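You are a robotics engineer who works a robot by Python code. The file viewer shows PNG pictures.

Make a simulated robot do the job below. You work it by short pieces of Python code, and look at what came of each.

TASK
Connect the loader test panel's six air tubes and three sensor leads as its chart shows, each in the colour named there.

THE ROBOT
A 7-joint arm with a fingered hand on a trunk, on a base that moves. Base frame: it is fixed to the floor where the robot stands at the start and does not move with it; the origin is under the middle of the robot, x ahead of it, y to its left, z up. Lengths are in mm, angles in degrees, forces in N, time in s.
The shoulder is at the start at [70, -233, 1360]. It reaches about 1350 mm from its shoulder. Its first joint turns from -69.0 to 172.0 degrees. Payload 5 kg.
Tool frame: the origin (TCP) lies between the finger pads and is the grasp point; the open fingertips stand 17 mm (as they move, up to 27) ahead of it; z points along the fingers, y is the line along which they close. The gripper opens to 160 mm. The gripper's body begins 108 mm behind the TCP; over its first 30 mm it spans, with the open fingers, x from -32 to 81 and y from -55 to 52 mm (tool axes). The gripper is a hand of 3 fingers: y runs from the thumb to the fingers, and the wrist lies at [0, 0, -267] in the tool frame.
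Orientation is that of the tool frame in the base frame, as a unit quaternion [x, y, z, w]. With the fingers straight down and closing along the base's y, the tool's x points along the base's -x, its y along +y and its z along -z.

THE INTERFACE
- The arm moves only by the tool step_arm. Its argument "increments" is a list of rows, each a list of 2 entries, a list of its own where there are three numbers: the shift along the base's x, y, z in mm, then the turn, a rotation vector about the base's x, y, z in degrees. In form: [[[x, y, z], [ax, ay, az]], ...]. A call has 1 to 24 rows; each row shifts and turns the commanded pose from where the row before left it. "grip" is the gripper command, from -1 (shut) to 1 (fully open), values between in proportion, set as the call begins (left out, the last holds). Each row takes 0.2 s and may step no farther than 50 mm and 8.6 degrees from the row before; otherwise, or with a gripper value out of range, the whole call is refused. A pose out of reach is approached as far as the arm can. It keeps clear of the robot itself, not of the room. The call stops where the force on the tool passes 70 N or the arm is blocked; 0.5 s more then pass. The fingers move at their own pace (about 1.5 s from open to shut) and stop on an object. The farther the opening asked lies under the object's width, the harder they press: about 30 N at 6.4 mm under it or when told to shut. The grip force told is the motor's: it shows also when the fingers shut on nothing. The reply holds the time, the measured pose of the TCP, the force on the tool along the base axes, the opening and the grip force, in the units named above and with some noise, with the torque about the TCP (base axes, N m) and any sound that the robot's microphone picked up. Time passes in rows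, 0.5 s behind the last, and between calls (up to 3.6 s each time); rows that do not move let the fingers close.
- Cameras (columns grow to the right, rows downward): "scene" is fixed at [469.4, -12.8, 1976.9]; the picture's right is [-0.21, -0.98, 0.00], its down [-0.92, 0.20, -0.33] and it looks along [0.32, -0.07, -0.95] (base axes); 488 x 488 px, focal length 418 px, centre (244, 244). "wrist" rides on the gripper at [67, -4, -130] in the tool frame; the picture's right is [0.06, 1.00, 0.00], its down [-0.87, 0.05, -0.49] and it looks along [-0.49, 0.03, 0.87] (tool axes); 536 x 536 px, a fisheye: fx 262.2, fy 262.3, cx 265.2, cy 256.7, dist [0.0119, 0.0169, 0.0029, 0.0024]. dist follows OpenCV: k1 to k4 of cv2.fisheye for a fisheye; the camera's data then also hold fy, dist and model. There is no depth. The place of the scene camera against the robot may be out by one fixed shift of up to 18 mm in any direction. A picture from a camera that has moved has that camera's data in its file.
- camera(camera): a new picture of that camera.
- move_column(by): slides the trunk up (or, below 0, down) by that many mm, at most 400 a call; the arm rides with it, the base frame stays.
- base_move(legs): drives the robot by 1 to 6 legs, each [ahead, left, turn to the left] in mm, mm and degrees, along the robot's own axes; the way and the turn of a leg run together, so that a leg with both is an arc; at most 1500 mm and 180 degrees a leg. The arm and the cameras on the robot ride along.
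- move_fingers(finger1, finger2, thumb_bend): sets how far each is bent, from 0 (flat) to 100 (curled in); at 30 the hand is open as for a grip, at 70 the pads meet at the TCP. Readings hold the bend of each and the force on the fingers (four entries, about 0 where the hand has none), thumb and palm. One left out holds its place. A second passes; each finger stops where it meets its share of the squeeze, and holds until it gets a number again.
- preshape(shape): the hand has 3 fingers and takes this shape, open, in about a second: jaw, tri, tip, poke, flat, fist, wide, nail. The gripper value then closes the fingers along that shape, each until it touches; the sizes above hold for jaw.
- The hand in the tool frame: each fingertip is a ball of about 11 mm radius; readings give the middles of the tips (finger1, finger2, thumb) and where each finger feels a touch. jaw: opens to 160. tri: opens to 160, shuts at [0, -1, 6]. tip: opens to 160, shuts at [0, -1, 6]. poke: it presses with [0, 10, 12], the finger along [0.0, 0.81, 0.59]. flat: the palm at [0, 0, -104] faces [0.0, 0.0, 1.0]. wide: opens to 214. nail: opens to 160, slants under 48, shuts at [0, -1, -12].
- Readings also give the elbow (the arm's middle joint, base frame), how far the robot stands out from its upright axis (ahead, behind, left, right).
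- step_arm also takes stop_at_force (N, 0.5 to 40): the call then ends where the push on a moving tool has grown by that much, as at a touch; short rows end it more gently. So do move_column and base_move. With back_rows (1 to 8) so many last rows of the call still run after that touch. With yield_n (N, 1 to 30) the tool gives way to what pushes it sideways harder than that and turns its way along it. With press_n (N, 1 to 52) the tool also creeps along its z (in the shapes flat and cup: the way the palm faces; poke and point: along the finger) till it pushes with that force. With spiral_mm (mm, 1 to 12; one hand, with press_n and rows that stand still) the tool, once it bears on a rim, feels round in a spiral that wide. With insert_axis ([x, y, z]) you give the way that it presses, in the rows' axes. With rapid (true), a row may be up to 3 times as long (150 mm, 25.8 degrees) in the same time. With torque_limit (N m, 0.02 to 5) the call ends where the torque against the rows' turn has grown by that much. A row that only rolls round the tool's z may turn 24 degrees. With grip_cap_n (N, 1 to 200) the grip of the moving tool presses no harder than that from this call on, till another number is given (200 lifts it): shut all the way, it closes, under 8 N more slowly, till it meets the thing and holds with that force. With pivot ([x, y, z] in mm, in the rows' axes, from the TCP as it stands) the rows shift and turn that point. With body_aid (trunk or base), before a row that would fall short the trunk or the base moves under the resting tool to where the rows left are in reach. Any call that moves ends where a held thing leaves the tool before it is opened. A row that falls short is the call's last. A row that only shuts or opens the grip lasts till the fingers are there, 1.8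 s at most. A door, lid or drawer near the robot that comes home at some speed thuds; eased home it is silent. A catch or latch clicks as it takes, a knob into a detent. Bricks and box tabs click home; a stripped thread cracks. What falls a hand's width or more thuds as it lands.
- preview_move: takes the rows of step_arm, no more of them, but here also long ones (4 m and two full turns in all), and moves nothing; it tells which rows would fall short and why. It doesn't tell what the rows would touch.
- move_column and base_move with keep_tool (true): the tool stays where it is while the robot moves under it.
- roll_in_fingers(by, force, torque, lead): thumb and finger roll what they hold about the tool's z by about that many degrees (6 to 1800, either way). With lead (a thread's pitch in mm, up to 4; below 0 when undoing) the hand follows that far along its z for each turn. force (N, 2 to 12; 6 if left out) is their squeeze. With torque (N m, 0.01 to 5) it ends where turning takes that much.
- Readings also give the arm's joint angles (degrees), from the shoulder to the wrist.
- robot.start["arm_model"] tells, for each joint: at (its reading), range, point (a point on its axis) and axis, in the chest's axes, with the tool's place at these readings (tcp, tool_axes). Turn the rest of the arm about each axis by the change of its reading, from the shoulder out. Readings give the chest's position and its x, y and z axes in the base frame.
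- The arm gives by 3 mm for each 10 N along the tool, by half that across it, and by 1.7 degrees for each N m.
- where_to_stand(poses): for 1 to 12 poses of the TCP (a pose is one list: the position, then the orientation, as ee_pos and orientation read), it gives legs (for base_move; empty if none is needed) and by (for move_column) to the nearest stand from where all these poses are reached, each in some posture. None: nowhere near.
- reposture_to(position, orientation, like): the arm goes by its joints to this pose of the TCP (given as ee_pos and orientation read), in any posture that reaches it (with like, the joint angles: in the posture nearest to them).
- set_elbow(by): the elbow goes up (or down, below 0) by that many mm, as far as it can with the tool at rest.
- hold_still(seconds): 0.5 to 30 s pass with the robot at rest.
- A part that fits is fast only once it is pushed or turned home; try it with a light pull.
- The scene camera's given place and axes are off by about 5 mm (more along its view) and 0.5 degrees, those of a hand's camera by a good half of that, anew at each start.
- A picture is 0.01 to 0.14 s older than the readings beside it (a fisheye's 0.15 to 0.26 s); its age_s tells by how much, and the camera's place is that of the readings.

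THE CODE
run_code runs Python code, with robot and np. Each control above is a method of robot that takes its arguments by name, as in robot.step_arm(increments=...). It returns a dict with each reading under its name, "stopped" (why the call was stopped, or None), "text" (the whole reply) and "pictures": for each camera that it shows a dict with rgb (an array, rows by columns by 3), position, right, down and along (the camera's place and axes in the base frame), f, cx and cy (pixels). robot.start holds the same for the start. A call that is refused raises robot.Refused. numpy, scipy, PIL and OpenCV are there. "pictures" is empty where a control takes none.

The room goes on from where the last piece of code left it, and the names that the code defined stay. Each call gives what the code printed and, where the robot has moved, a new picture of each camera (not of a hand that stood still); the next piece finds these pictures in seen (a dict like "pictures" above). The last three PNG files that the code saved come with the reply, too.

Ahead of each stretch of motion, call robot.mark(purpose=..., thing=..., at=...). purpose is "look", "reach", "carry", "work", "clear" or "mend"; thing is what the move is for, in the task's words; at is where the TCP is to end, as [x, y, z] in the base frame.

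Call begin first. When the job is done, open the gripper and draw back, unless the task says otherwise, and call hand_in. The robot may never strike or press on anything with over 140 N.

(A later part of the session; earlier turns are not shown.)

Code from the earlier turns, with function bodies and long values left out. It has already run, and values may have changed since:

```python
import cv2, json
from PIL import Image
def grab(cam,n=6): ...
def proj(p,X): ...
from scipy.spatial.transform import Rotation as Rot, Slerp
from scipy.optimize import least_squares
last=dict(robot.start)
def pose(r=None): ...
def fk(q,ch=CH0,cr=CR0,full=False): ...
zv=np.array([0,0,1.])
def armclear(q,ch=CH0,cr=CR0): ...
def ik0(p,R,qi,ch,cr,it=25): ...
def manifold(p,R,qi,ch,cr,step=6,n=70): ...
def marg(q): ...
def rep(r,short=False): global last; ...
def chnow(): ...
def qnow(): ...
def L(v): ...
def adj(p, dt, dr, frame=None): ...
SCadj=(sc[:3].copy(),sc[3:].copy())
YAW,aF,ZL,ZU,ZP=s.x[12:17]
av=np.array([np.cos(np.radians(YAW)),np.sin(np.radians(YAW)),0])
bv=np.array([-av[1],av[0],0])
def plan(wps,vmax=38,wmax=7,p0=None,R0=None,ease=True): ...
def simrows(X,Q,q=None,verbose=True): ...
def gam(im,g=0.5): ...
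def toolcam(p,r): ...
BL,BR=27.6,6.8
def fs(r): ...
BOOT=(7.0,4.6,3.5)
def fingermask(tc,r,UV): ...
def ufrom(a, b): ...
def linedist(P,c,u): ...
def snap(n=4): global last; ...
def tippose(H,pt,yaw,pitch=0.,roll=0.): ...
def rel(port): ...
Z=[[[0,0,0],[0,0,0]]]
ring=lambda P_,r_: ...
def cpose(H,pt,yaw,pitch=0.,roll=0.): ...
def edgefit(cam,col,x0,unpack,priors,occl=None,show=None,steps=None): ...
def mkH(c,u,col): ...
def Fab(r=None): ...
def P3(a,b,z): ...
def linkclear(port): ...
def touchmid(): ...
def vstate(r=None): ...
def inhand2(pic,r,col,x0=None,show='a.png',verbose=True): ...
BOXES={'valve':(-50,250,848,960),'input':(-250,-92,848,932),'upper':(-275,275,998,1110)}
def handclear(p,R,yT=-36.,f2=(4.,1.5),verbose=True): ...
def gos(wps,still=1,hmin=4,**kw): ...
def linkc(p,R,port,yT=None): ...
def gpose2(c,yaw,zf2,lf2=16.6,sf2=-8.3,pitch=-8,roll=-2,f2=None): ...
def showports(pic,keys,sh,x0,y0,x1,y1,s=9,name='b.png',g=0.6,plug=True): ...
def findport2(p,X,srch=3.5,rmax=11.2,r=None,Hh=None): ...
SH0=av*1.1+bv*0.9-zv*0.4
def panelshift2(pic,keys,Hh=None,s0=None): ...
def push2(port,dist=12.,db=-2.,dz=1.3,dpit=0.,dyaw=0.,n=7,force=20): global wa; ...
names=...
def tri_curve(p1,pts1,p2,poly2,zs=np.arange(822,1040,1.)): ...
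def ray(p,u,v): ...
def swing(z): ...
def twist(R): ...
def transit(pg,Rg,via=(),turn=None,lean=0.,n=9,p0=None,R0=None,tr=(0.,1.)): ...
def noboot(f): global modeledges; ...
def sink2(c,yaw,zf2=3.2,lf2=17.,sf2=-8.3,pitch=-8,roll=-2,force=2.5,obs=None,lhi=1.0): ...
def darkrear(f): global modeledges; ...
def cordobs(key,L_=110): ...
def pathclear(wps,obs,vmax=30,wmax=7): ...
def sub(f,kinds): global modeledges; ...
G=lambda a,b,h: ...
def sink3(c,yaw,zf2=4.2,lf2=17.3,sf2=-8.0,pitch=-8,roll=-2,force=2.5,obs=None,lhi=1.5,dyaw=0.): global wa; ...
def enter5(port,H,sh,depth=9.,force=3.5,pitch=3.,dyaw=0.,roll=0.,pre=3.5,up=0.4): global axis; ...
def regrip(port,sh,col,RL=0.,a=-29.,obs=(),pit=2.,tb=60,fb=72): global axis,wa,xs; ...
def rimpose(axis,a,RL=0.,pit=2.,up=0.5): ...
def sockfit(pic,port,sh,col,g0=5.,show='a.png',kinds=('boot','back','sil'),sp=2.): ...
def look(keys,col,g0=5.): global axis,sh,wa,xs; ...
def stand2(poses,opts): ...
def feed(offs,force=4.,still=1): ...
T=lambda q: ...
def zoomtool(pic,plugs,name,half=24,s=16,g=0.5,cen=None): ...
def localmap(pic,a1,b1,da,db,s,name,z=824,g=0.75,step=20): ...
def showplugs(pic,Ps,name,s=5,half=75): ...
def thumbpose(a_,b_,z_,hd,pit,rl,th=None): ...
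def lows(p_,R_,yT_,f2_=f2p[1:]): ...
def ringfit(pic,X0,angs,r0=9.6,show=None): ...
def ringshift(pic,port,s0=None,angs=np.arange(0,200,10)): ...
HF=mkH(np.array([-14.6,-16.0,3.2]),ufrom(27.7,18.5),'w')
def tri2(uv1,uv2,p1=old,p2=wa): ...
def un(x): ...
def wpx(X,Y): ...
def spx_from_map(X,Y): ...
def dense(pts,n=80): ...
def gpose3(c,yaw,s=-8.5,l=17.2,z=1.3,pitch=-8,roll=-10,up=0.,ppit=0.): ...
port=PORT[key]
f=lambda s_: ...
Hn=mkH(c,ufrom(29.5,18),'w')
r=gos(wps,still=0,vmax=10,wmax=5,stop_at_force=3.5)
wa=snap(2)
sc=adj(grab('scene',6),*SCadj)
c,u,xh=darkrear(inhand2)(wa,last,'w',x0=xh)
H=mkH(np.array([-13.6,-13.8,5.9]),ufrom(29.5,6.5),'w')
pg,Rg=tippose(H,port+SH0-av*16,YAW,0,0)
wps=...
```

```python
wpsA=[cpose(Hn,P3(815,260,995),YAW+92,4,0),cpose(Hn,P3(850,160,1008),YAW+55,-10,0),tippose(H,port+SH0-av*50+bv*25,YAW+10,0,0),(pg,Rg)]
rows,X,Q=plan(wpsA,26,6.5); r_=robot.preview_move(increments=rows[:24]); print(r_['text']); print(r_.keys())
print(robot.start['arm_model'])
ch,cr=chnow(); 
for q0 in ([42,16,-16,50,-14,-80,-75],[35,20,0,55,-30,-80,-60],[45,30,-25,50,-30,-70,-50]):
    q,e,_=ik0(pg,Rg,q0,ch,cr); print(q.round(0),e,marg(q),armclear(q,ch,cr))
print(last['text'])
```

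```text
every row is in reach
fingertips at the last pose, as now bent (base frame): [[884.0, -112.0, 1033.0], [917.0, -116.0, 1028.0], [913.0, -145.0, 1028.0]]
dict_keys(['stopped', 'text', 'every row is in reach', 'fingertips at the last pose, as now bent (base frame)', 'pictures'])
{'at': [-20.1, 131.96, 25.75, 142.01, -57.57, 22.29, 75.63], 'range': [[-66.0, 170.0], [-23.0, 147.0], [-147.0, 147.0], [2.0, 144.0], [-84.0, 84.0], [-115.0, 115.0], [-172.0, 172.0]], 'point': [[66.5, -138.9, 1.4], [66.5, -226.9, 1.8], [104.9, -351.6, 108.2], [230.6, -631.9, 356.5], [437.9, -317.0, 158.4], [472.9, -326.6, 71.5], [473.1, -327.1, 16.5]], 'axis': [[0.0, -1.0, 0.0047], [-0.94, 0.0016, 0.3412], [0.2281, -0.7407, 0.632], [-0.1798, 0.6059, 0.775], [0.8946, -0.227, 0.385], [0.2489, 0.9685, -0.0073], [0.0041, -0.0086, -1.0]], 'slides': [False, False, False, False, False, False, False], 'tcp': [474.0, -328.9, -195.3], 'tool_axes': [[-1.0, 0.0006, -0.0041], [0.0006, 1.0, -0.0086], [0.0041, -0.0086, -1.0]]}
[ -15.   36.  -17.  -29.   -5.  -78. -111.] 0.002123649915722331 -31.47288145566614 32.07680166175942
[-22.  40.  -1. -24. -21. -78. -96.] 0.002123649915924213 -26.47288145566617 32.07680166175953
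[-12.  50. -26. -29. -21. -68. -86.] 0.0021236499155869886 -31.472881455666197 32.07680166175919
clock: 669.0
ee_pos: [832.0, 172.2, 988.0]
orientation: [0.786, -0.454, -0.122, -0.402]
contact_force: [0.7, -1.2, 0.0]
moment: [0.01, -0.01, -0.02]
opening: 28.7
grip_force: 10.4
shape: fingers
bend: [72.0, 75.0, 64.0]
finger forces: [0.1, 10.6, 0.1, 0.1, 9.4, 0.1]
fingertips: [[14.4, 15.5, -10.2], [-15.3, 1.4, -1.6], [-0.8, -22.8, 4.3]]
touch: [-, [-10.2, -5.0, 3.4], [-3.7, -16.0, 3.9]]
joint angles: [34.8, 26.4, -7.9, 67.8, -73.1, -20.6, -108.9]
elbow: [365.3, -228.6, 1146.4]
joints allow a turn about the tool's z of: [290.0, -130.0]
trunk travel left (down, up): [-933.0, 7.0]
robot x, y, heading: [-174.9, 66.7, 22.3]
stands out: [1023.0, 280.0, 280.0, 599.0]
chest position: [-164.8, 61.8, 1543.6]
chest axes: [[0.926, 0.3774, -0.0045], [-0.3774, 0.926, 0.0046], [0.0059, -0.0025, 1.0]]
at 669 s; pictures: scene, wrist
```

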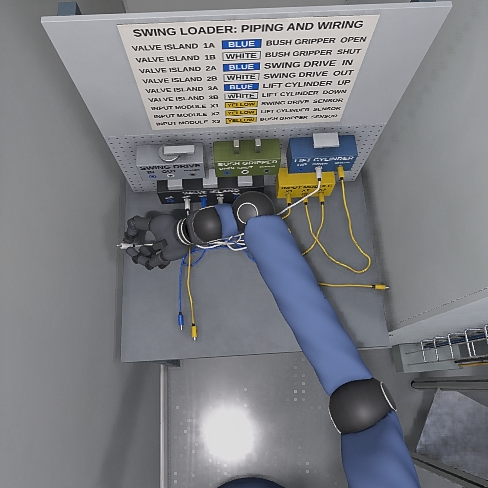

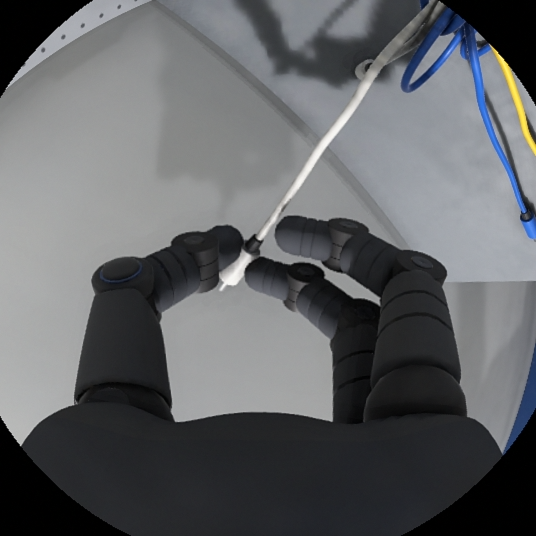

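```python
ch,cr=chnow()
pf,Rf=tippose(H,port+SH0+av*9,YAW,0,0); pe,Re=cpose(HF,port+SH0-av*(BL/2-5),YAW,0,0)
for nm_,(p_,R_) in dict(hover=(pg,Rg),inn=(pf,Rf),end=(pe,Re)).items():
    q0,e,_=ik0(p_,R_,[61,32,-30,42,-100,-62,2],ch,cr)
    ms=manifold(p_,R_,q0,ch,cr); print(nm_,len(ms))
    for q in sorted([q for q in ms if q[3]>0 and abs(q[4])<95],key=lambda q:q[4])[::max(1,len(ms)//40)]: print('   ',q.round(0),round(marg(q)),round(armclear(q,ch,cr)),fk(q,ch,cr,True)[2][3].round(0))
```

```text
hover 3
inn 3
    [  1. -46. -22. 136. -59. 162. 127.] -47 7 [ 541. -165. 1595.]
    [  2. -45. -26. 137. -56. 163. 129.] -48 7 [ 541. -157. 1603.]
    [  2. -44. -30. 138. -52. 165. 132.] -50 7 [ 541. -148. 1610.]
end 3
at 669 s; pictures: none, as the robot has not moved
```

```python
stand2(dict(hover=(pg,Rg),inn=(pf,Rf),end=(pe,Re)),[(0,0,0),(60,0,0),(100,0,0),(0,-60,0)])
ms=manifold(pg,Rg,[30,14,-10,65,0,-95,-97],ch,cr); print(len(ms))
for q in sorted(ms,key=lambda q:q[2])[::3]: print('   ',q.round(0),round(marg(q)),round(armclear(q,ch,cr)),fk(q,ch,cr,True)[2][3].round(0))
print(pg,Rg.round(2),fk(qnow(),ch,cr)[0],pose()[0])
```

```text
(0, 0, 0)
     hover None
     inn None
     end None
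(60, 0, 0)
     hover None
     inn [-100, -32, -69, -37, 65, -155, -154] -40 7
     end None
(100, 0, 0)
     hover None
     inn None
     end None
(0, -60, 0)
     hover None
     inn None
     end None
3
    [ -98.  -22.  -89.  -40.   85. -142. -142.] -42 32 [ 535. -115. 1652.]
[ 904.3  -121.73 1025.94] [[-0.93 -0.36  0.08]
 [-0.37  0.9  -0.23]
 [ 0.01 -0.24 -0.97]] [   2.22 -106.86 1555.41] [831.65 174.17 987.73]
at 669 s; pictures: none, as the robot has not moved
```

```python
q0=np.array(robot.start['arm_model']['at'],float)
print(fk(qnow(),ch,cr)[0],pose()[0])
stand2(dict(hover=(pg,Rg),inn=(pf,Rf),end=(pe,Re)),[(0,0,0),(60,0,0),(0,-60,0)])
for nm_,(p_,R_) in dict(hover=(pg,Rg),inn=(pf,Rf)).items():
    ms=manifold(p_,R_,[30,14,-10,65,0,-95,-97],ch,cr); print(nm_,len(ms))
    for q in sorted([q for q in ms if abs(q[4])<105],key=lambda q:q[4])[::3]: print('   ',q.round(0),round(marg(q)),round(armclear(q,ch,cr)),fk(q,ch,cr,True)[2][3].round(0))
# names that the helpers rely on
import types
used=set()
for k,v in list(globals().items()):
    if isinstance(v,types.FunctionType) and v.__name__!='<lambda>':
        def names(co):
            s=set(co.co_names)
            for c_ in co.co_consts:
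                if isinstance(c_,types.CodeType): s|=names(c_)
            return s
        used|={n for n in names(v.__code__) if n in globals() and not isinstance(globals()[n],(types.FunctionType,types.ModuleType,type))}
print(sorted(used))
```

```text
[828.39 176.53 993.01] [831.65 174.17 987.73]
(0, 0, 0)
     hover [39, 20, 1, 68, 3, -106, -106] 9 32
     inn [42, 20, 1, 63, 2, -104, -106] 11 7
     end [41, 20, -11, 63, 59, -94, -150] 21 45
(60, 0, 0)
     hover [33, 19, 2, 79, 4, -111, -105] 4 32
     inn [35, 19, 2, 74, 3, -109, -105] 6 7
     end [30, 21, -2, 81, 6, -100, -102] 15 45
(0, -60, 0)
     hover [42, 18, -3, 65, 4, -106, -103] 9 32
     inn [45, 18, -3, 59, 4, -103, -103] 12 7
     end [43, 18, -14, 62, 51, -94, -139] 21 45
hover 63
    [  59.    8.   54.   39. -104. -143.  -28.] -28 17 [ 469.  -41. 1274.]
    [  55.   10.   43.   43.  -98. -131.  -30.] -16 20 [ 460.  -60. 1253.]
    [  52.   12.   34.   48.  -89. -122.  -34.] -7 28 [ 449.  -80. 1232.]
    [  49.   13.   27.   53.  -78. -115.  -43.] 0 32 [ 435.  -96. 1211.]
    [  46.   14.   22.   58.  -65. -111.  -53.] 4 32 [ 422. -109. 1192.]
    [  44.   15.   18.   62.  -52. -109.  -63.] 6 32 [ 409. -121. 1177.]
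    [  42.   16.   14.   64.  -39. -108.  -74.] 7 32 [ 400. -132. 1166.]
    [  40.   17.   10.   66.  -25. -107.  -84.] 8 32 [ 392. -143. 1159.]
    [  39.   18.    6.   67.  -11. -106.  -95.] 9 32 [ 389. -153. 1156.]
    [  39.   20.    1.   68.    2. -106. -105.] 9 32 [ 389. -163. 1157.]
    [  39.   21.   -3.   67.   16. -106. -116.] 9 32 [ 393. -171. 1162.]
    [  40.   22.   -8.   66.   30. -107. -126.] 8 32 [ 400. -177. 1170.]
    [  42.   23.  -13.   64.   43. -108. -137.] 7 32 [ 410. -180. 1182.]
    [  44.   24.  -19.   61.   56. -110. -147.] 5 32 [ 422. -182. 1197.]
    [  47.   25.  -24.   57.   69. -112. -157.] 3 32 [ 436. -181. 1215.]
    [  50.   26.  -31.   52.   81. -116. -166.] -1 32 [ 451. -181. 1237.]
    [  53.   27.  -40.   47.   91. -123. -174.] -8 32 [ 466. -182. 1261.]
    [  57.   29.  -51.   43.   98. -132. -178.] -17 32 [ 479. -186. 1287.]
    [  61.   30.  -64.   39.  104. -143. -179.] -28 32 [ 490. -190. 1310.]
inn 141
    [ 59.  24.   1.  33. -96. -92. -15.] -12 -22 [ 493. -162. 1310.]
    [ 58.  23.   5.  33. -96. -96. -16.] -12 -20 [ 491. -155. 1304.]
    [  58.   22.    9.   34.  -95. -100.  -18.] -11 -18 [ 488. -149. 1298.]
    [  57.   21.   13.   35.  -94. -103.  -21.] -10 -14 [ 485. -143. 1291.]
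    [ 64.  32. -37.  36. -93. -57.  -5.] -9 -24 [ 507. -210. 1360.]
    [ 66.  33. -46.  37. -91. -50.  -3.] -7 -22 [ 511. -218. 1374.]
    [ 70.  35. -59.  39. -89. -39.  -1.] -5 -18 [ 516. -226. 1397.]
    [ 72.  36. -68.  40. -87. -32.   1.] -3 -14 [ 519. -230. 1413.]
    [ 75.  37. -77.  41. -85. -25.   4.] -1 -10 [ 523. -233. 1430.]
    [ 80.  37. -90.  43. -82. -15.   7.] 2 -2 [ 528. -232. 1457.]
    [ 83.  37. -99.  45. -79.  -8.  10.] 5 4 [ 531. -230. 1476.]
    [  86.   36. -108.   46.  -76.   -2.   13.] 8 7 [ 534. -226. 1495.]
    [  89.   35. -116.   48.  -73.    4.   16.] 11 7 [ 536. -219. 1514.]
    [  91.   34. -125.   50.  -69.    9.   19.] 15 7 [ 538. -211. 1533.]
    [  94.   33. -133.   51.  -64.   15.   23.] 14 7 [ 540. -200. 1552.]
    [  97.   31. -141.   53.  -60.   19.   28.] 6 7 [ 541. -187. 1571.]
    [  99.   29. -149.   55.  -54.   24.   32.] -2 7 [ 541. -173. 1588.]
    [ 101.   27. -156.   57.  -48.   28.   37.] -9 7 [ 541. -156. 1603.]
    [  45.   18.   13.   58.  -43. -105.  -69.] 10 7 [ 423. -139. 1194.]
    [ 103.   23. -167.   59.  -38.   32.   46.] -20 7 [ 540. -129. 1623.]
    [ 104.   21. -173.   60.  -31.   34.   52.] -26 7 [ 538. -109. 1632.]
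    [  43.   19.    9.   61.  -25. -104.  -84.] 11 7 [ 412. -147. 1181.]
    [105.  17. 178.  62. -19.  37.  61.] -31 7 [ 535.  -78. 1641.]
    [  42.   19.    4.   62.   -7. -104.  -98.] 11 7 [ 407. -154. 1176.]
    [  42.   20.   -0.   62.    7. -104. -109.] 11 7 [ 408. -159. 1178.]
    [102.   7. 152.  62.  16.  37.  88.] -5 7 [ 524.    8. 1624.]
    [  43.   21.   -5.   62.   20. -104. -120.] 11 7 [ 412. -162. 1182.]
    [ 99.   4. 143.  61.  27.  35.  98.] 4 7 [ 520.   33. 1604.]
    [  44.   22.   -9.   60.   34. -104. -131.] 11 7 [ 419. -163. 1191.]
    [ 96.   1. 134.  59.  38.  32. 107.] 13 7 [ 516.   53. 1577.]
    [ 94.  -0. 127.  57.  45.  29. 112.] 20 7 [ 513.   64. 1557.]
    [  46.   22.  -14.   56.   51. -105. -145.] 10 7 [ 433. -159. 1208.]
    [  47.   22.  -16.   54.   56. -105. -149.] 10 7 [ 436. -157. 1213.]
    [ 87.  -3. 110.  53.  61.  18. 126.] 20 7 [ 505.   80. 1501.]
    [ 84.  -3. 103.  51.  66.  13. 130.] 18 7 [ 502.   82. 1477.]
    [ 81.  -3.  95.  49.  70.   7. 134.] 14 7 [ 499.   82. 1454.]
    [ 78.  -3.  87.  47.  74.   1. 138.] 10 7 [ 495.   79. 1431.]
    [ 76.  -3.  79.  45.  78.  -6. 141.] 6 7 [ 492.   73. 1409.]
    [ 73.  -2.  71.  44.  81. -13. 144.] 3 7 [ 489.   66. 1389.]
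    [  54.   21.  -23.   42.   84. -107. -175.] -3 7 [ 467. -128. 1258.]
    [ 67.   1.  51.  40.  87. -32. 151.] -3 7 [ 484.   39. 1346.]
    [ 65.   3.  43.  39.  89. -40. 153.] -5 7 [ 482.   26. 1333.]
    [  56.   20.  -23.   37.   91. -106.  177.] -7 7 [ 475. -111. 1273.]
    [ 61.   7.  23.  36.  93. -60. 158.] -9 7 [ 480.  -10. 1307.]
    [ 60.   9.  15.  35.  94. -68. 160.] -10 7 [ 480.  -25. 1300.]
    [ 59.  11.   6.  34.  95. -76. 162.] -11 7 [ 480.  -41. 1295.]
    [ 59.  13.  -2.  33.  96. -85. 164.] -12 7 [ 481.  -57. 1291.]
['AX', 'BL', 'BOOT', 'BOXES', 'BR', 'CD', 'CH0', 'CRm', 'CT', 'Cp', 'DONE', 'F2', 'F2OPEN', 'F2R', 'FP', 'H', 'HALF', 'LIM', 'LOW', 'MID', 'OBS', 'PB', 'PICS', 'PINCH', 'PINL', 'PL', 'POBS', 'PORT', 'PT', 'RBOOT', 'RD', 'RP', 'RT0', 'SCadj', 'SH0', 'TB', 'TCP0', 'THR', 'WRadj', 'YAW', 'Z', 'ZG', 'aC', 'aE', 'aF', 'aT', 'av', 'axis', 'bC', 'bT', 'bW', 'bv', 'c', 'cA', 'c_', 'cs', 'e1', 'e2', 'f2p', 'gn', 'key', 'last', 'mid0', 'obs1', 'pairs', 'pn', 'port', 'q0', 'r_', 'robot', 'roll', 'sc', 'sc0', 'seeds', 'sh', 'thp', 'us', 'wa', 'wr0', 'wr1', 'x', 'xs', 'y3_', 'yws', 'zv']
at 669 s; pictures: none, as the robot has not moved
```

```python
def simq(wps,vmax=26,wmax=6.5,q=None):
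    rows,X,Q=plan(wps,vmax,wmax); ch,cr=chnow(); q=qnow() if q is None else q; out=[]
    for x_,rr_ in zip(X,Q):
        q,e,_=ik0(x_,rr_.as_matrix(),q,ch,cr); out.append(q)
    return np.array(out),rows
res_=[]
for h1 in (100,85,70):
  for p1 in (0,-12):
    for r1 in (-15,0,15):
      for r2 in (-15,0,15):
        wps=[cpose(Hn,P3(815,255,985),YAW+h1,p1,r1),cpose(Hn,P3(850,160,1000),YAW+h1*0.5,-10,r2),tippose(H,port+SH0-av*50+bv*25,YAW+8,0,r2*0.3),(pg,Rg)]
        qs,rows=simq(wps); res_.append((round(qs[:,4].min()),h1,p1,r1,r2,len(rows),qs[-1].round(0).astype(int).tolist()))
for t_ in sorted(res_,reverse=True)[:12]: print(t_)
```

```text
(-74, 70, 0, -15, -15, 22, [44, 15, 19, 61, -53, -109, -63])
(-89, 85, 0, -15, -15, 23, [46, 14, 22, 58, -64, -111, -54])
(-93, 70, 0, -15, 0, 23, [47, 14, 24, 56, -70, -112, -49])
(-103, 100, 0, 15, 15, 24, [61, 33, -34, 42, -99, -59, 2])
(-103, 100, -12, 15, 15, 25, [61, 33, -34, 42, -99, -59, 2])
(-104, 100, 0, 0, 15, 24, [61, 32, -31, 42, -100, -61, 2])
(-104, 100, -12, 0, 15, 26, [61, 32, -32, 42, -100, -61, 2])
(-104, 85, 0, 15, 15, 22, [61, 32, -32, 42, -100, -60, 2])
(-104, 85, -12, 15, 15, 23, [61, 32, -32, 42, -99, -60, 2])
(-104, 70, -12, 15, 15, 23, [61, 32, -31, 42, -100, -61, 2])
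(-105, 100, 0, 15, 0, 24, [61, 33, -33, 42, -99, -59, 2])
(-105, 100, -12, 15, 0, 25, [61, 33, -34, 42, -99, -59, 2])
at 669 s; pictures: none, as the robot has not moved
```

```python
res_=[]
for h1 in (75,65):
  for p1 in (5,15):
    for r1 in (-12,-22):
      for r2 in (-15,-25):
       for p2 in (-5,5):
        wps=[cpose(Hn,P3(820,250,992),YAW+h1,p1,r1),cpose(Hn,P3(855,155,1003),YAW+h1*0.45,p2,r2),tippose(H,port+SH0-av*50+bv*25,YAW+6,3,r2*0.3),(pg,Rg)]
        qs,rows=simq(wps); res_.append((round(qs[-1,4]),round(qs[:,4].min()),h1,p1,r1,r2,p2,len(rows),qs[-1].round(0).astype(int).tolist()))
for t_ in sorted(res_,reverse=True)[:14]: print(t_)
```

```text
(7, -73, 65, 15, -22, -25, 5, 23, [39, 20, 0, 68, 7, -106, -109])
(6, -73, 75, 15, -22, -25, 5, 23, [39, 20, 0, 68, 6, -106, -108])
(2, -73, 65, 15, -22, -25, -5, 23, [39, 20, 2, 68, 2, -106, -105])
(-2, -73, 75, 15, -22, -25, -5, 23, [39, 19, 3, 68, -2, -106, -102])
(-2, -73, 65, 15, -22, -15, 5, 22, [39, 19, 3, 68, -2, -106, -102])
(-6, -73, 65, 15, -22, -15, -5, 23, [39, 19, 4, 68, -6, -106, -99])
(-7, -73, 75, 15, -22, -15, 5, 22, [39, 19, 5, 68, -7, -106, -98])
(-9, -73, 75, 5, -22, -25, 5, 23, [39, 19, 5, 68, -9, -106, -96])
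(-12, -73, 65, 5, -22, -25, 5, 23, [39, 18, 6, 67, -12, -106, -95])
(-13, -73, 75, 15, -22, -15, -5, 23, [39, 18, 6, 67, -13, -106, -94])
(-14, -73, 65, 15, -12, -25, 5, 23, [39, 18, 7, 67, -14, -106, -93])
(-15, -73, 75, 15, -12, -25, 5, 23, [40, 18, 7, 67, -15, -106, -92])
(-16, -73, 75, 5, -22, -25, -5, 23, [40, 18, 7, 67, -16, -106, -91])
(-16, -73, 65, 5, -22, -25, -5, 23, [40, 18, 7, 67, -16, -106, -92])
at 669 s; pictures: none, as the robot has not moved
```

```python
wps=[cpose(Hn,P3(820,250,992),YAW+68,15,-17),cpose(Hn,P3(855,155,1003),YAW+31,2,-16),tippose(H,port+SH0-av*50+bv*25,YAW+6,3,-5),(pg,Rg)]
r=gos(wps,still=2,vmax=26,wmax=6.5); fs(r); Fab(r); vstate()
wa=snap(4); c,u,xh=inhand2(wa,last,'w',x0=xh)
Image.fromarray(gam(wa['rgb'])).resize((1072,1072),Image.LANCZOS).save('b.png')
```

```text
sim end q [  40.   18.    7.   67.  -16. -106.  -92.] min margin 8 min clear 32 rows 22
   hand clear start 48 min 22 end 22
ee_pos [903.4, -123.7, 1025.3] | contact_force [-0.1, 0.2, -1.0] | moment [-0.02, -0.01, 0.01] | opening 27.8 | grip_force 16.1 | joint angles [39.7, 17.4, 9.2, 68.0, -20.1, -107.5, -88.5] | elbow [387.7, -144.0, 1156.0]  
     ['mean force: [-0.38, 0.51, -0.79]', 'touch: [-, [-11.2, -4.2, -3.1], [-2.7, -16.1, 1.1]]', "joints allow a turn about the tool's z of: [330.0, -130.0]"]
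   tips [[14.4, 15.5, -10.2], [-14.8, 1.4, -3.3], [-0.1, -22.6, 3.6]] [72.0, 75.0, 63.0] ff [0.0, 15.9, 0.0, 0.0, 15.8, 0.0] dist 29.0
   F mean a,b,z [-0.5  0.4 -0.8] now [-0.1  0.2 -1. ]
   dist 29.0  f2 touch offset [ 3.6 -5.6  0.2] 6.7  thumb offset [-2.6  6.5 -2.5]
inhand c [ -8.49 -10.41  -4.85] phi,tilt [ 36.1  -20.17] sd [0.44 0.13 0.72 0.88 1.6 ] dT 16.9 d2 13.3 dM 3.2 s_T -16.3 s_2 -16.1 tip [-29.57 -25.79 -14.44] {'boot': 16, 'front': 5, 'back': 6, 'sil': 4} rms 0.42
at 676 s; pictures: scene, wrist, a.png, b.png
```

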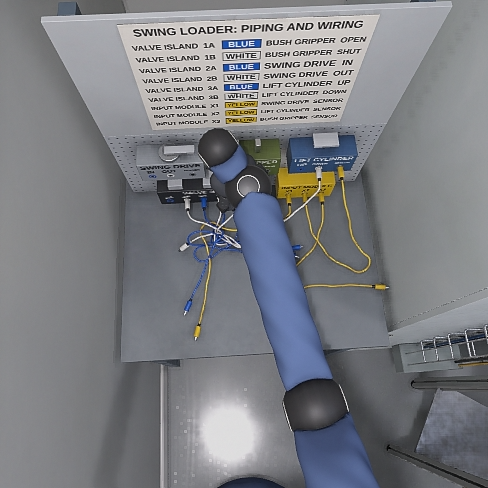

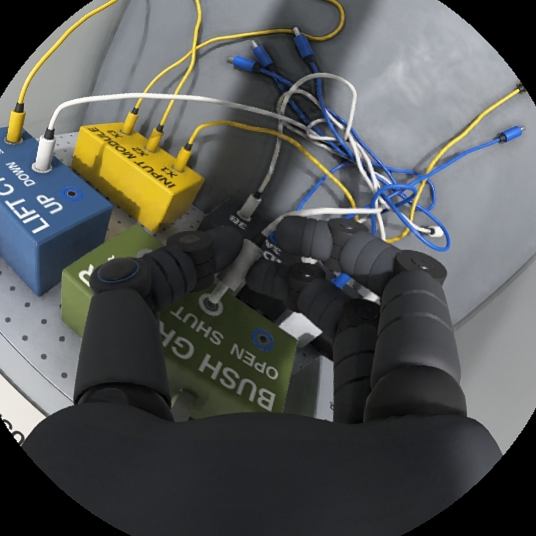

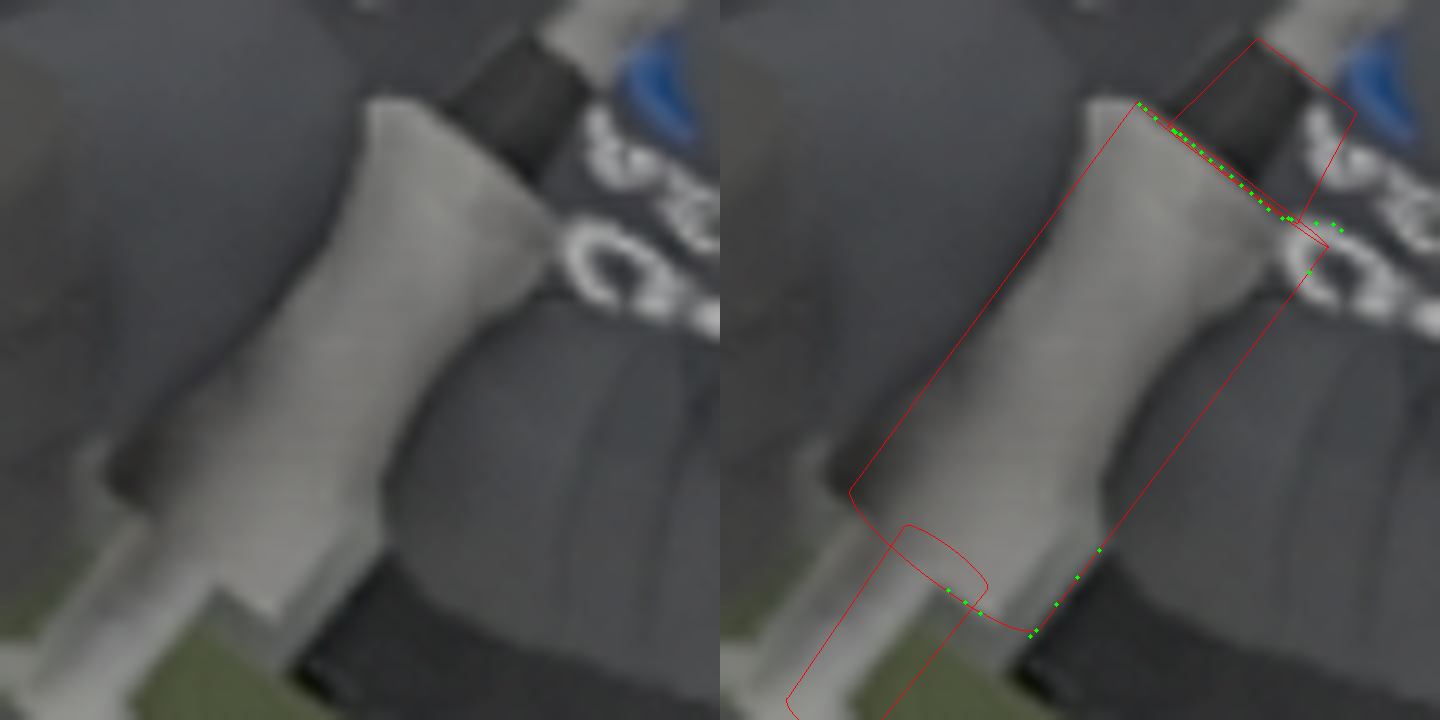

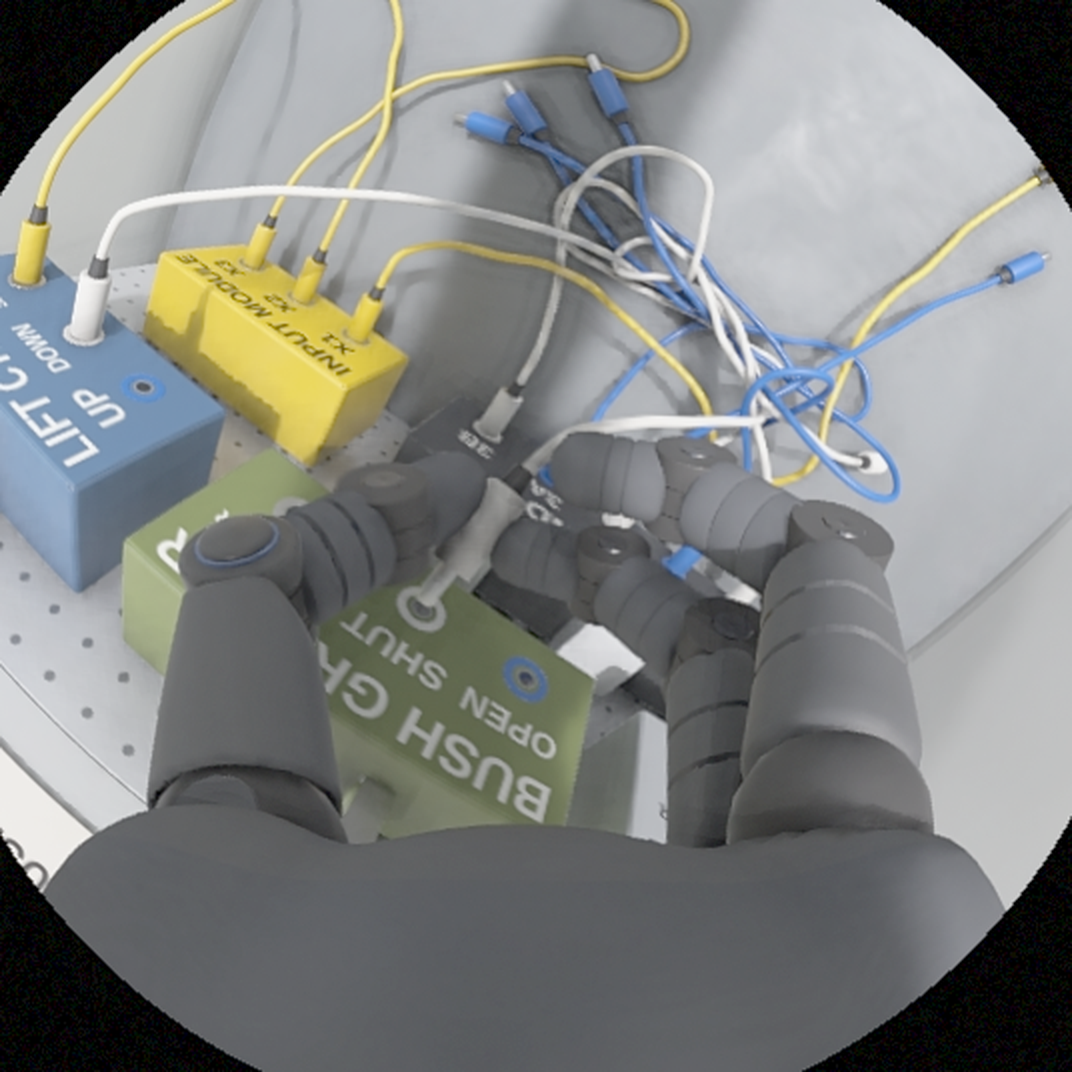

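```python
wa=snap(8); tc=toolcam(wa,last)
def unh(x): return x[:3],ufrom(*x[3:5])
f1_,f2_,th_=[np.array(t) for t in last['fingertips']]
def oc_(UV):
    d=fingermask(tc,last,UV); bad=(UV[:,0]>260.5)&(UV[:,1]>245)
    return np.where(bad,-1,d)
pr=lambda x:np.r_[(linedist(th_,*unh(x))-15.0)/0.7,(linedist(f2_,*unh(x))-14.3)/0.7,(x[3]-33)/8,(x[4]+22)/10]
xh,cnt,rms,sd=edgefit(tc,'w',np.r_[-9.5,-12,-2,34,-22],unh,pr,oc_,None); print(xh,cnt,rms,sd)
c,u=unh(xh); print('dT %.1f d2 %.1f sT %.1f s2 %.1f'%(linedist(th_,c,u),linedist(f2_,c,u),(th_-c)@u-BL/2,(f2_-c)@u-BL/2))
zoomtool(wa,[(c,u)],'a.png',half=44,s=9,g=0.7,cen=proj(tc,c+u*6))
p,R=pose(); print('pitch',np.degrees(np.arcsin((R@u)[2])),'yaw',np.degrees(np.arctan2((R@u)@bv,(R@u)@av)))
sh=panelshift2(wa,['Gopen','Lup'],s0=SH0)
```

```text
[ -7.67 -10.85  -5.67  35.29 -25.05] {'boot': 17, 'front': 5, 'back': 2, 'sil': 4} 0.3505194950156209 [0.38 0.23 0.68 1.36 1.64]
dT 16.4 d2 14.2 sT -17.2 s2 -15.9
pitch 31.61785572743594 yaw 1.3099059775712996
      Gopen [ 0.4 -1.9] cost 0.09 vis 1.00
      Lup [-0.3 -1.6] cost 0.02 vis 1.00
   panel shift a,b,z [ 0.6  1.1 -1.5] cost 1.1
at 680 s; pictures: a.png
```

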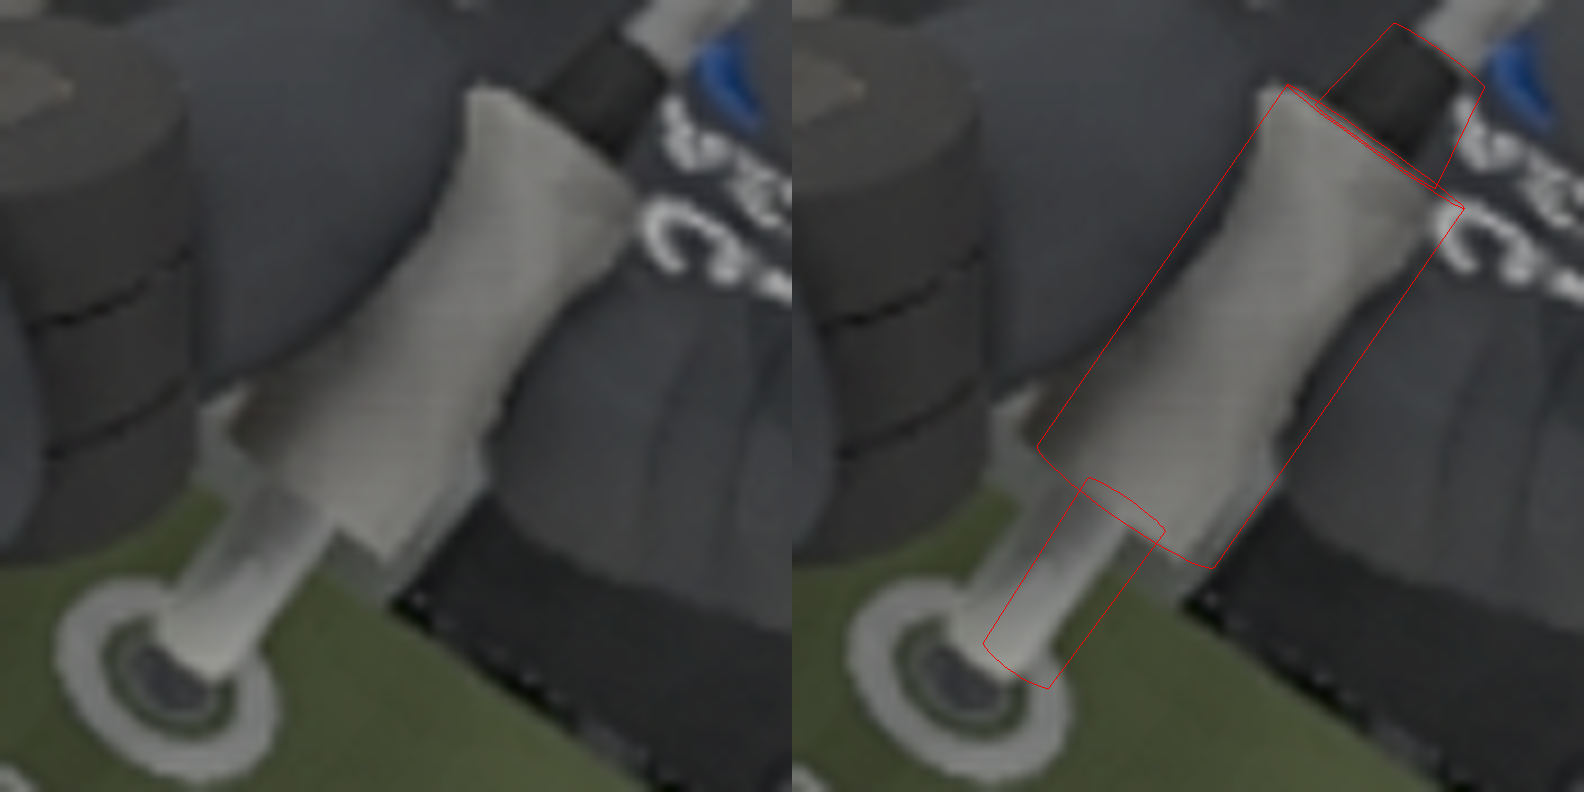

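```python
print(BR,BOOT)
uv=proj(tc,c+u*6); x0_,y0_=int(uv[0])-44,int(uv[1])-44
Zp=lambda X,Y:np.array([x0_+(X+.5)/9-.5,y0_+(Y+.5)/9-.5])
def corners(cam,c_,u_,s_,rad):
    P_=c_+u_*s_; n_=np.cross(u_,P_-cam['position']); n_/=np.linalg.norm(n_); q=proj(cam,np.array([P_+n_*rad,P_-n_*rad])); return q[np.argsort(q[:,0])]
def resm(x):
    c_,u_=unh(x)
    return np.r_[(corners(tc,c_,u_,-BL/2,BR)-[Zp(478,80),Zp(643,200)]).ravel()/0.6,(corners(tc,c_,u_,BL/2,BR)-[Zp(228,432),Zp(385,560)]).ravel()/0.6,
       (corners(tc,c_,u_,BL/2+x[5],2.55)-[Zp(152,630),Zp(215,680)]).ravel()/0.6,(x[5]-12.7)/0.5,
       (linedist(th_,c_,u_)-15.2)/0.6,(linedist(f2_,c_,u_)-14.6)/0.6,(u_@((c_-u_*BL/2-tc['position'])/np.linalg.norm(c_-u_*BL/2-tc['position']))-0.03)/0.04]
s_=least_squares(resm,np.r_[xh,12.7]); print(s_.x,s_.fun.round(1),np.sqrt(np.diag(np.linalg.inv(s_.jac.T@s_.jac))))
c,u=unh(s_.x); print('dT %.1f d2 %.1f sT %.1f s2 %.1f'%(linedist(th_,c,u),linedist(f2_,c,u),(th_-c)@u-BL/2,(f2_-c)@u-BL/2),'dM',linedist(touchmid(),c,u))
zoomtool(wa,[(c,u)],'a.png',half=44,s=9,g=0.7,cen=uv)
print('pitch',np.degrees(np.arcsin((R@u)[2])),'yaw',np.degrees(np.arctan2((R@u)@bv,(R@u)@av)))
```

```text
6.8 (7.0, 4.6, 3.5)
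[ -7.88 -12.55  -4.81  36.47 -22.53  13.24] [-0.5  0.1  0.9  1.7 -1.7 -0.4  1.  -0.7  0.5  0.2  0.6 -0.4  1.1 -0.6
  1.2 -0.8] [0.58 0.17 0.94 0.74 1.99 0.33]
dT 14.8 d2 15.3 sT -17.3 s2 -16.9 dM 3.0198770864059994
pitch 29.411040256871377 yaw -0.5724965863717995
at 680 s; pictures: a.png
```

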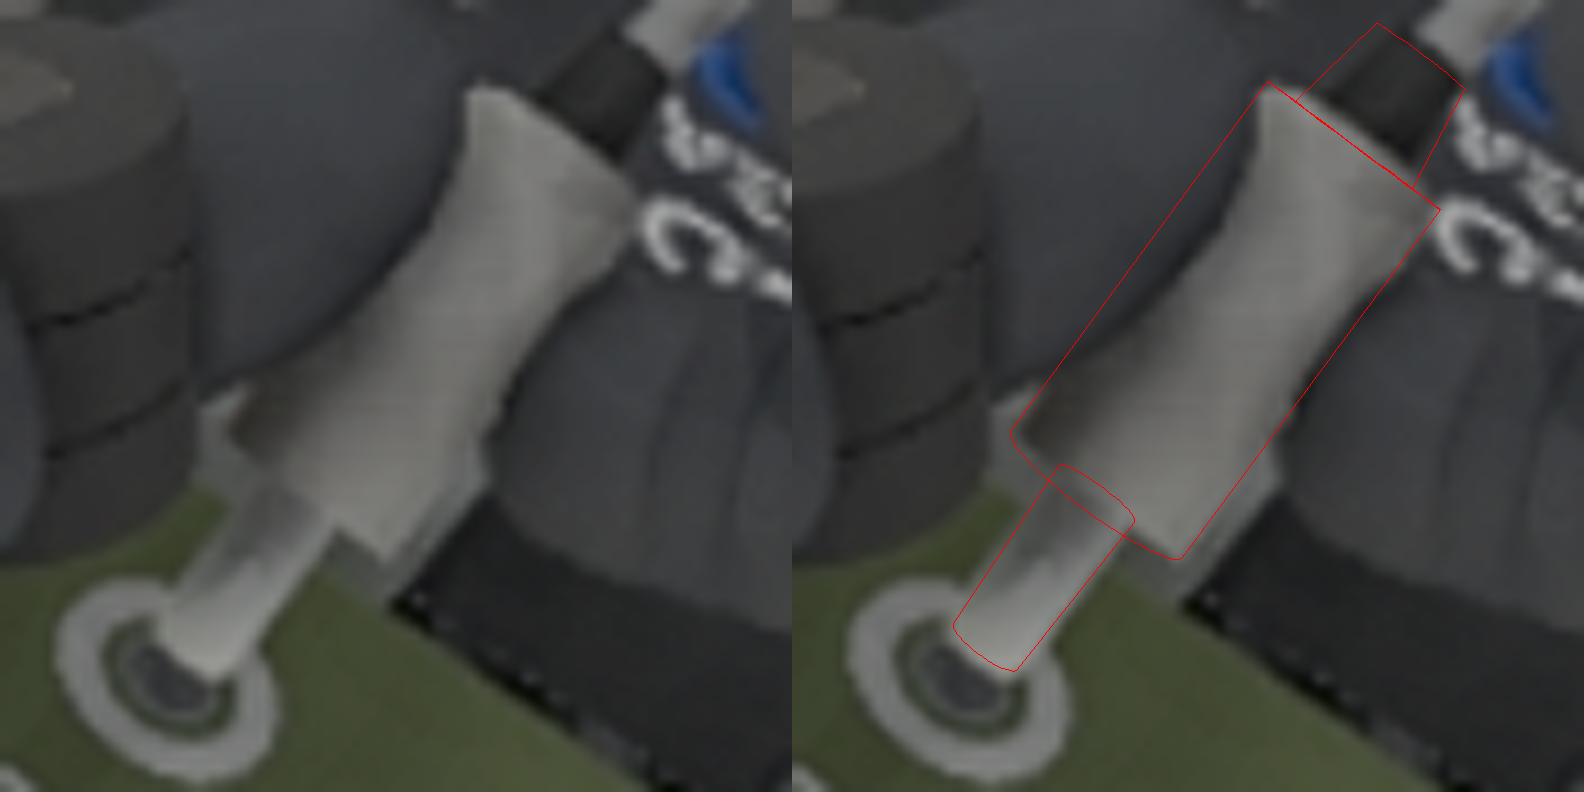

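```python
ray_=(c-tc['position'])/np.linalg.norm(c-tc['position']); c=c+ray_*0.5
H=mkH(c,u,'w'); H['tip']=c+u*(BL/2+13.3); axis=port+sh; xh=np.r_[c,s_.x[3:5]]
rel(axis); p,R=pose()
tgt=axis-av*3.6-zv*1.6; d=tgt-(p+R@H['tip']); print(d@av,d@bv,d[2])
robot.mark(purpose='work',thing='white plug in BUSH GRIPPER SHUT',at=L(cpose(HF,axis-av*(BL/2),YAW)[0]))
rows,X,Q=plan([(p+d-av*3,R),(p+d,R)],vmax=6,wmax=3)
r=rep(robot.step_arm(increments=rows+Z*2,stop_at_force=2.5)); fs(r); Fab(r); vstate()
wa=snap(6); tc=toolcam(wa,last); sh=panelshift2(wa,['Gopen','Lup'],s0=SH0); axis=port+sh; rel(axis)
def zoomtip(name='a.png',half=44,s=9):
    p,R=pose(); tc=toolcam(wa,last); cen=proj(tc,H['c']+H['u']*9); zoomtool(wa,[(H['c'],H['u'])],name,half=half,s=s,g=0.7,cen=cen)
    im=np.array(Image.open(name)); o=np.array([int(cen[0])-half,int(cen[1])-half])
    for rad in (9.6,3.3):
        q=proj(wa,ring(axis,rad)); cv2.polylines(im,[np.round((q-o+.5)*s-.5+[2*half*s,0]).astype(np.int32)],True,(0,255,0),1)
    Image.fromarray(im).save(name); return o
o_=zoomtip(); print(linkclear(port))
```

```text
tip rel. port: along -26.2 left -1.1 up 23.2 | yaw -0.6 pitch 29.4
22.619226583065696 1.0913511650038 -24.848549457632885
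ee_pos [927.2, -125.6, 1001.6] | contact_force [-0.2, 0.5, -0.9] | moment [0.03, 0.01, -0.01] | opening 27.5 | grip_force 14.8 | joint angles [41.7, 18.5, 7.2, 61.7, -20.0, -103.1, -87.6] | elbow [400.7, -150.9, 1171.9]  
     ['mean force: [-0.06, 0.44, -0.41]', 'touch: [-, [-11.4, -4.9, -2.7], [-3.3, -16.5, 0.2]]', "joints allow a turn about the tool's z of: [350.0, -140.0]"]
   tips [[14.4, 15.5, -10.2], [-14.8, 1.4, -3.3], [0.0, -22.2, 2.5]] [72.0, 75.0, 63.0] ff [0.0, 14.7, 0.0, 0.0, 14.7, 0.0] dist 28.5
   F mean a,b,z [-0.1  0.4 -0.4] now [-0.3  0.5 -0.9]
   dist 28.5  f2 touch offset [ 3.4 -6.3  0.6] 7.2  thumb offset [-3.3  5.7 -2.3]
      Gopen [-0.2  1.6] cost 0.10 vis 1.00
      Lup [0.2 1.4] cost 0.03 vis 1.00
   panel shift a,b,z [1.4 0.8 0.8] cost 0.9
   tip rel. port: along -3.5 left 0.2 up -0.9 | yaw -0.7 pitch 29.3
7.028923590555085
at 682 s; pictures: scene, wrist, a.png
```

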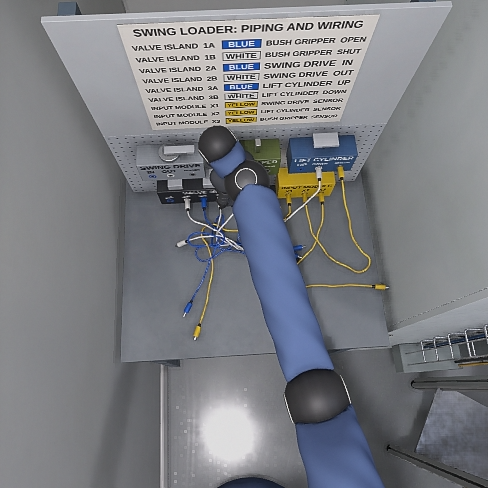

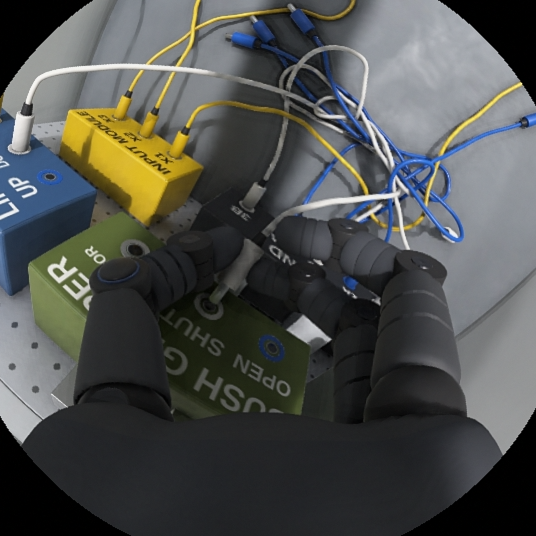

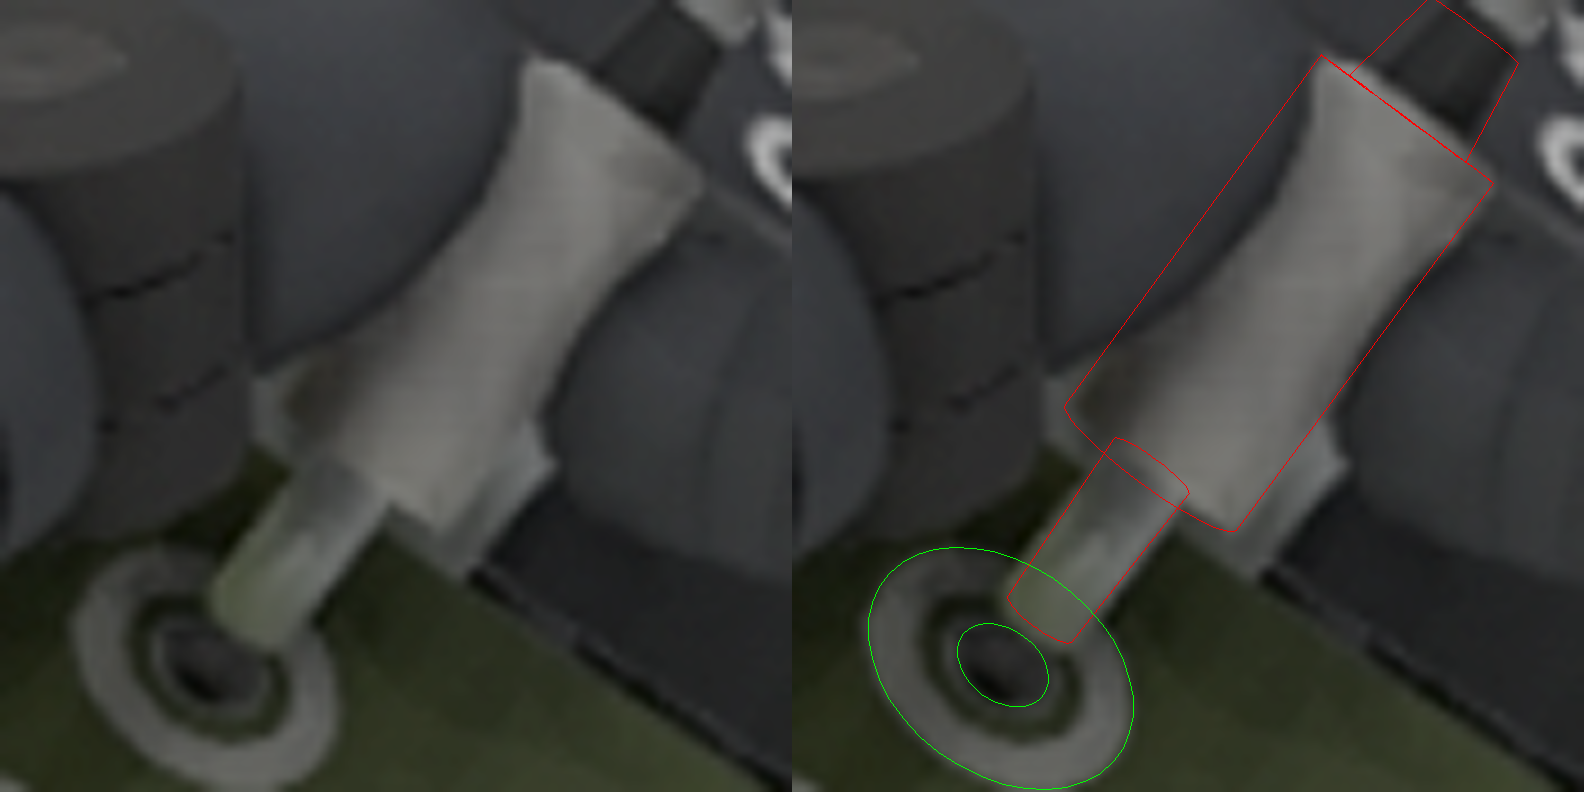

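```python
p,R=pose(); t0_=p+R@H['tip']; rows=[]; pp,Rp=p,R
for a_,z_,y_ in [(1.6,0,-1.5),(3.0,0.1,-3),(4.3,0.4,-3),(5.6,1.0,-3)]:
    R2=Rot.from_euler('z',y_,degrees=True).as_matrix()@R; p2=t0_+av*a_+zv*z_-bv*0.2-R2@H['tip']
    rows.append([L(p2-pp),L(Rot.from_matrix(R2@Rp.T).as_rotvec(degrees=True))]); pp,Rp=p2,R2
print(linkc(pp,Rp,axis))
r=rep(robot.step_arm(increments=rows+Z*2,stop_at_force=2.5)); fs(r); Fab(r); vstate()
wa=snap(6); sh=panelshift2(wa,['Gopen','Lup'],s0=SH0); axis=port+sh; rel(axis); o_=zoomtip(); print(linkclear(axis))
```

```text
4.160513137688682
ee_pos [931.6, -124.6, 1001.7] | contact_force [-0.7, -0.2, -0.8] | moment [0.01, -0.02, 0.0] | opening 27.3 | grip_force 15.6 | joint angles [42.5, 18.9, 5.8, 60.3, -18.4, -102.9, -85.3] | elbow [407.4, -149.3, 1180.1] | STOP stopped in row 5: the force on the tool changed by as much as was asked; the commanded pose now lies on the row's line, as far along as the tool got
     ['touch: [-, [-11.1, -4.9, -1.1], [-4.9, -14.5, 2.4]]', "joints allow a turn about the tool's z of: [340.0, -140.0]", "stopped in row 5: the force on the tool changed by as much as was asked; the commanded pose now lies on the row's line, as far along as the tool got"]
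   tips [[14.4, 15.5, -10.2], [-15.0, 2.5, -2.4], [0.3, -20.6, 4.9]] [72.0, 75.0, 66.0] ff [0.1, 15.8, 0.0, 0.1, 15.7, 0.1] dist 28.7
   F mean a,b,z [-0.7 -0.3 -0.8] now [-0.7 -0.3 -0.8]
   dist 28.7  f2 touch offset [ 3.9 -7.4  1.3] 8.5  thumb offset [-5.2  6.1 -2.5]
      Gopen [ 0.8 -1.1] cost 0.09 vis 1.00
      Lup [ 0.7 -0.3] cost 0.03 vis 1.00
   panel shift a,b,z [ 1.   1.5 -0.9] cost 2.5
   tip rel. port: along -0.0 left -0.7 up -0.9 | yaw -3.5 pitch 29.6
6.773236283195699
at 684 s; pictures: scene, wrist, a.png
```

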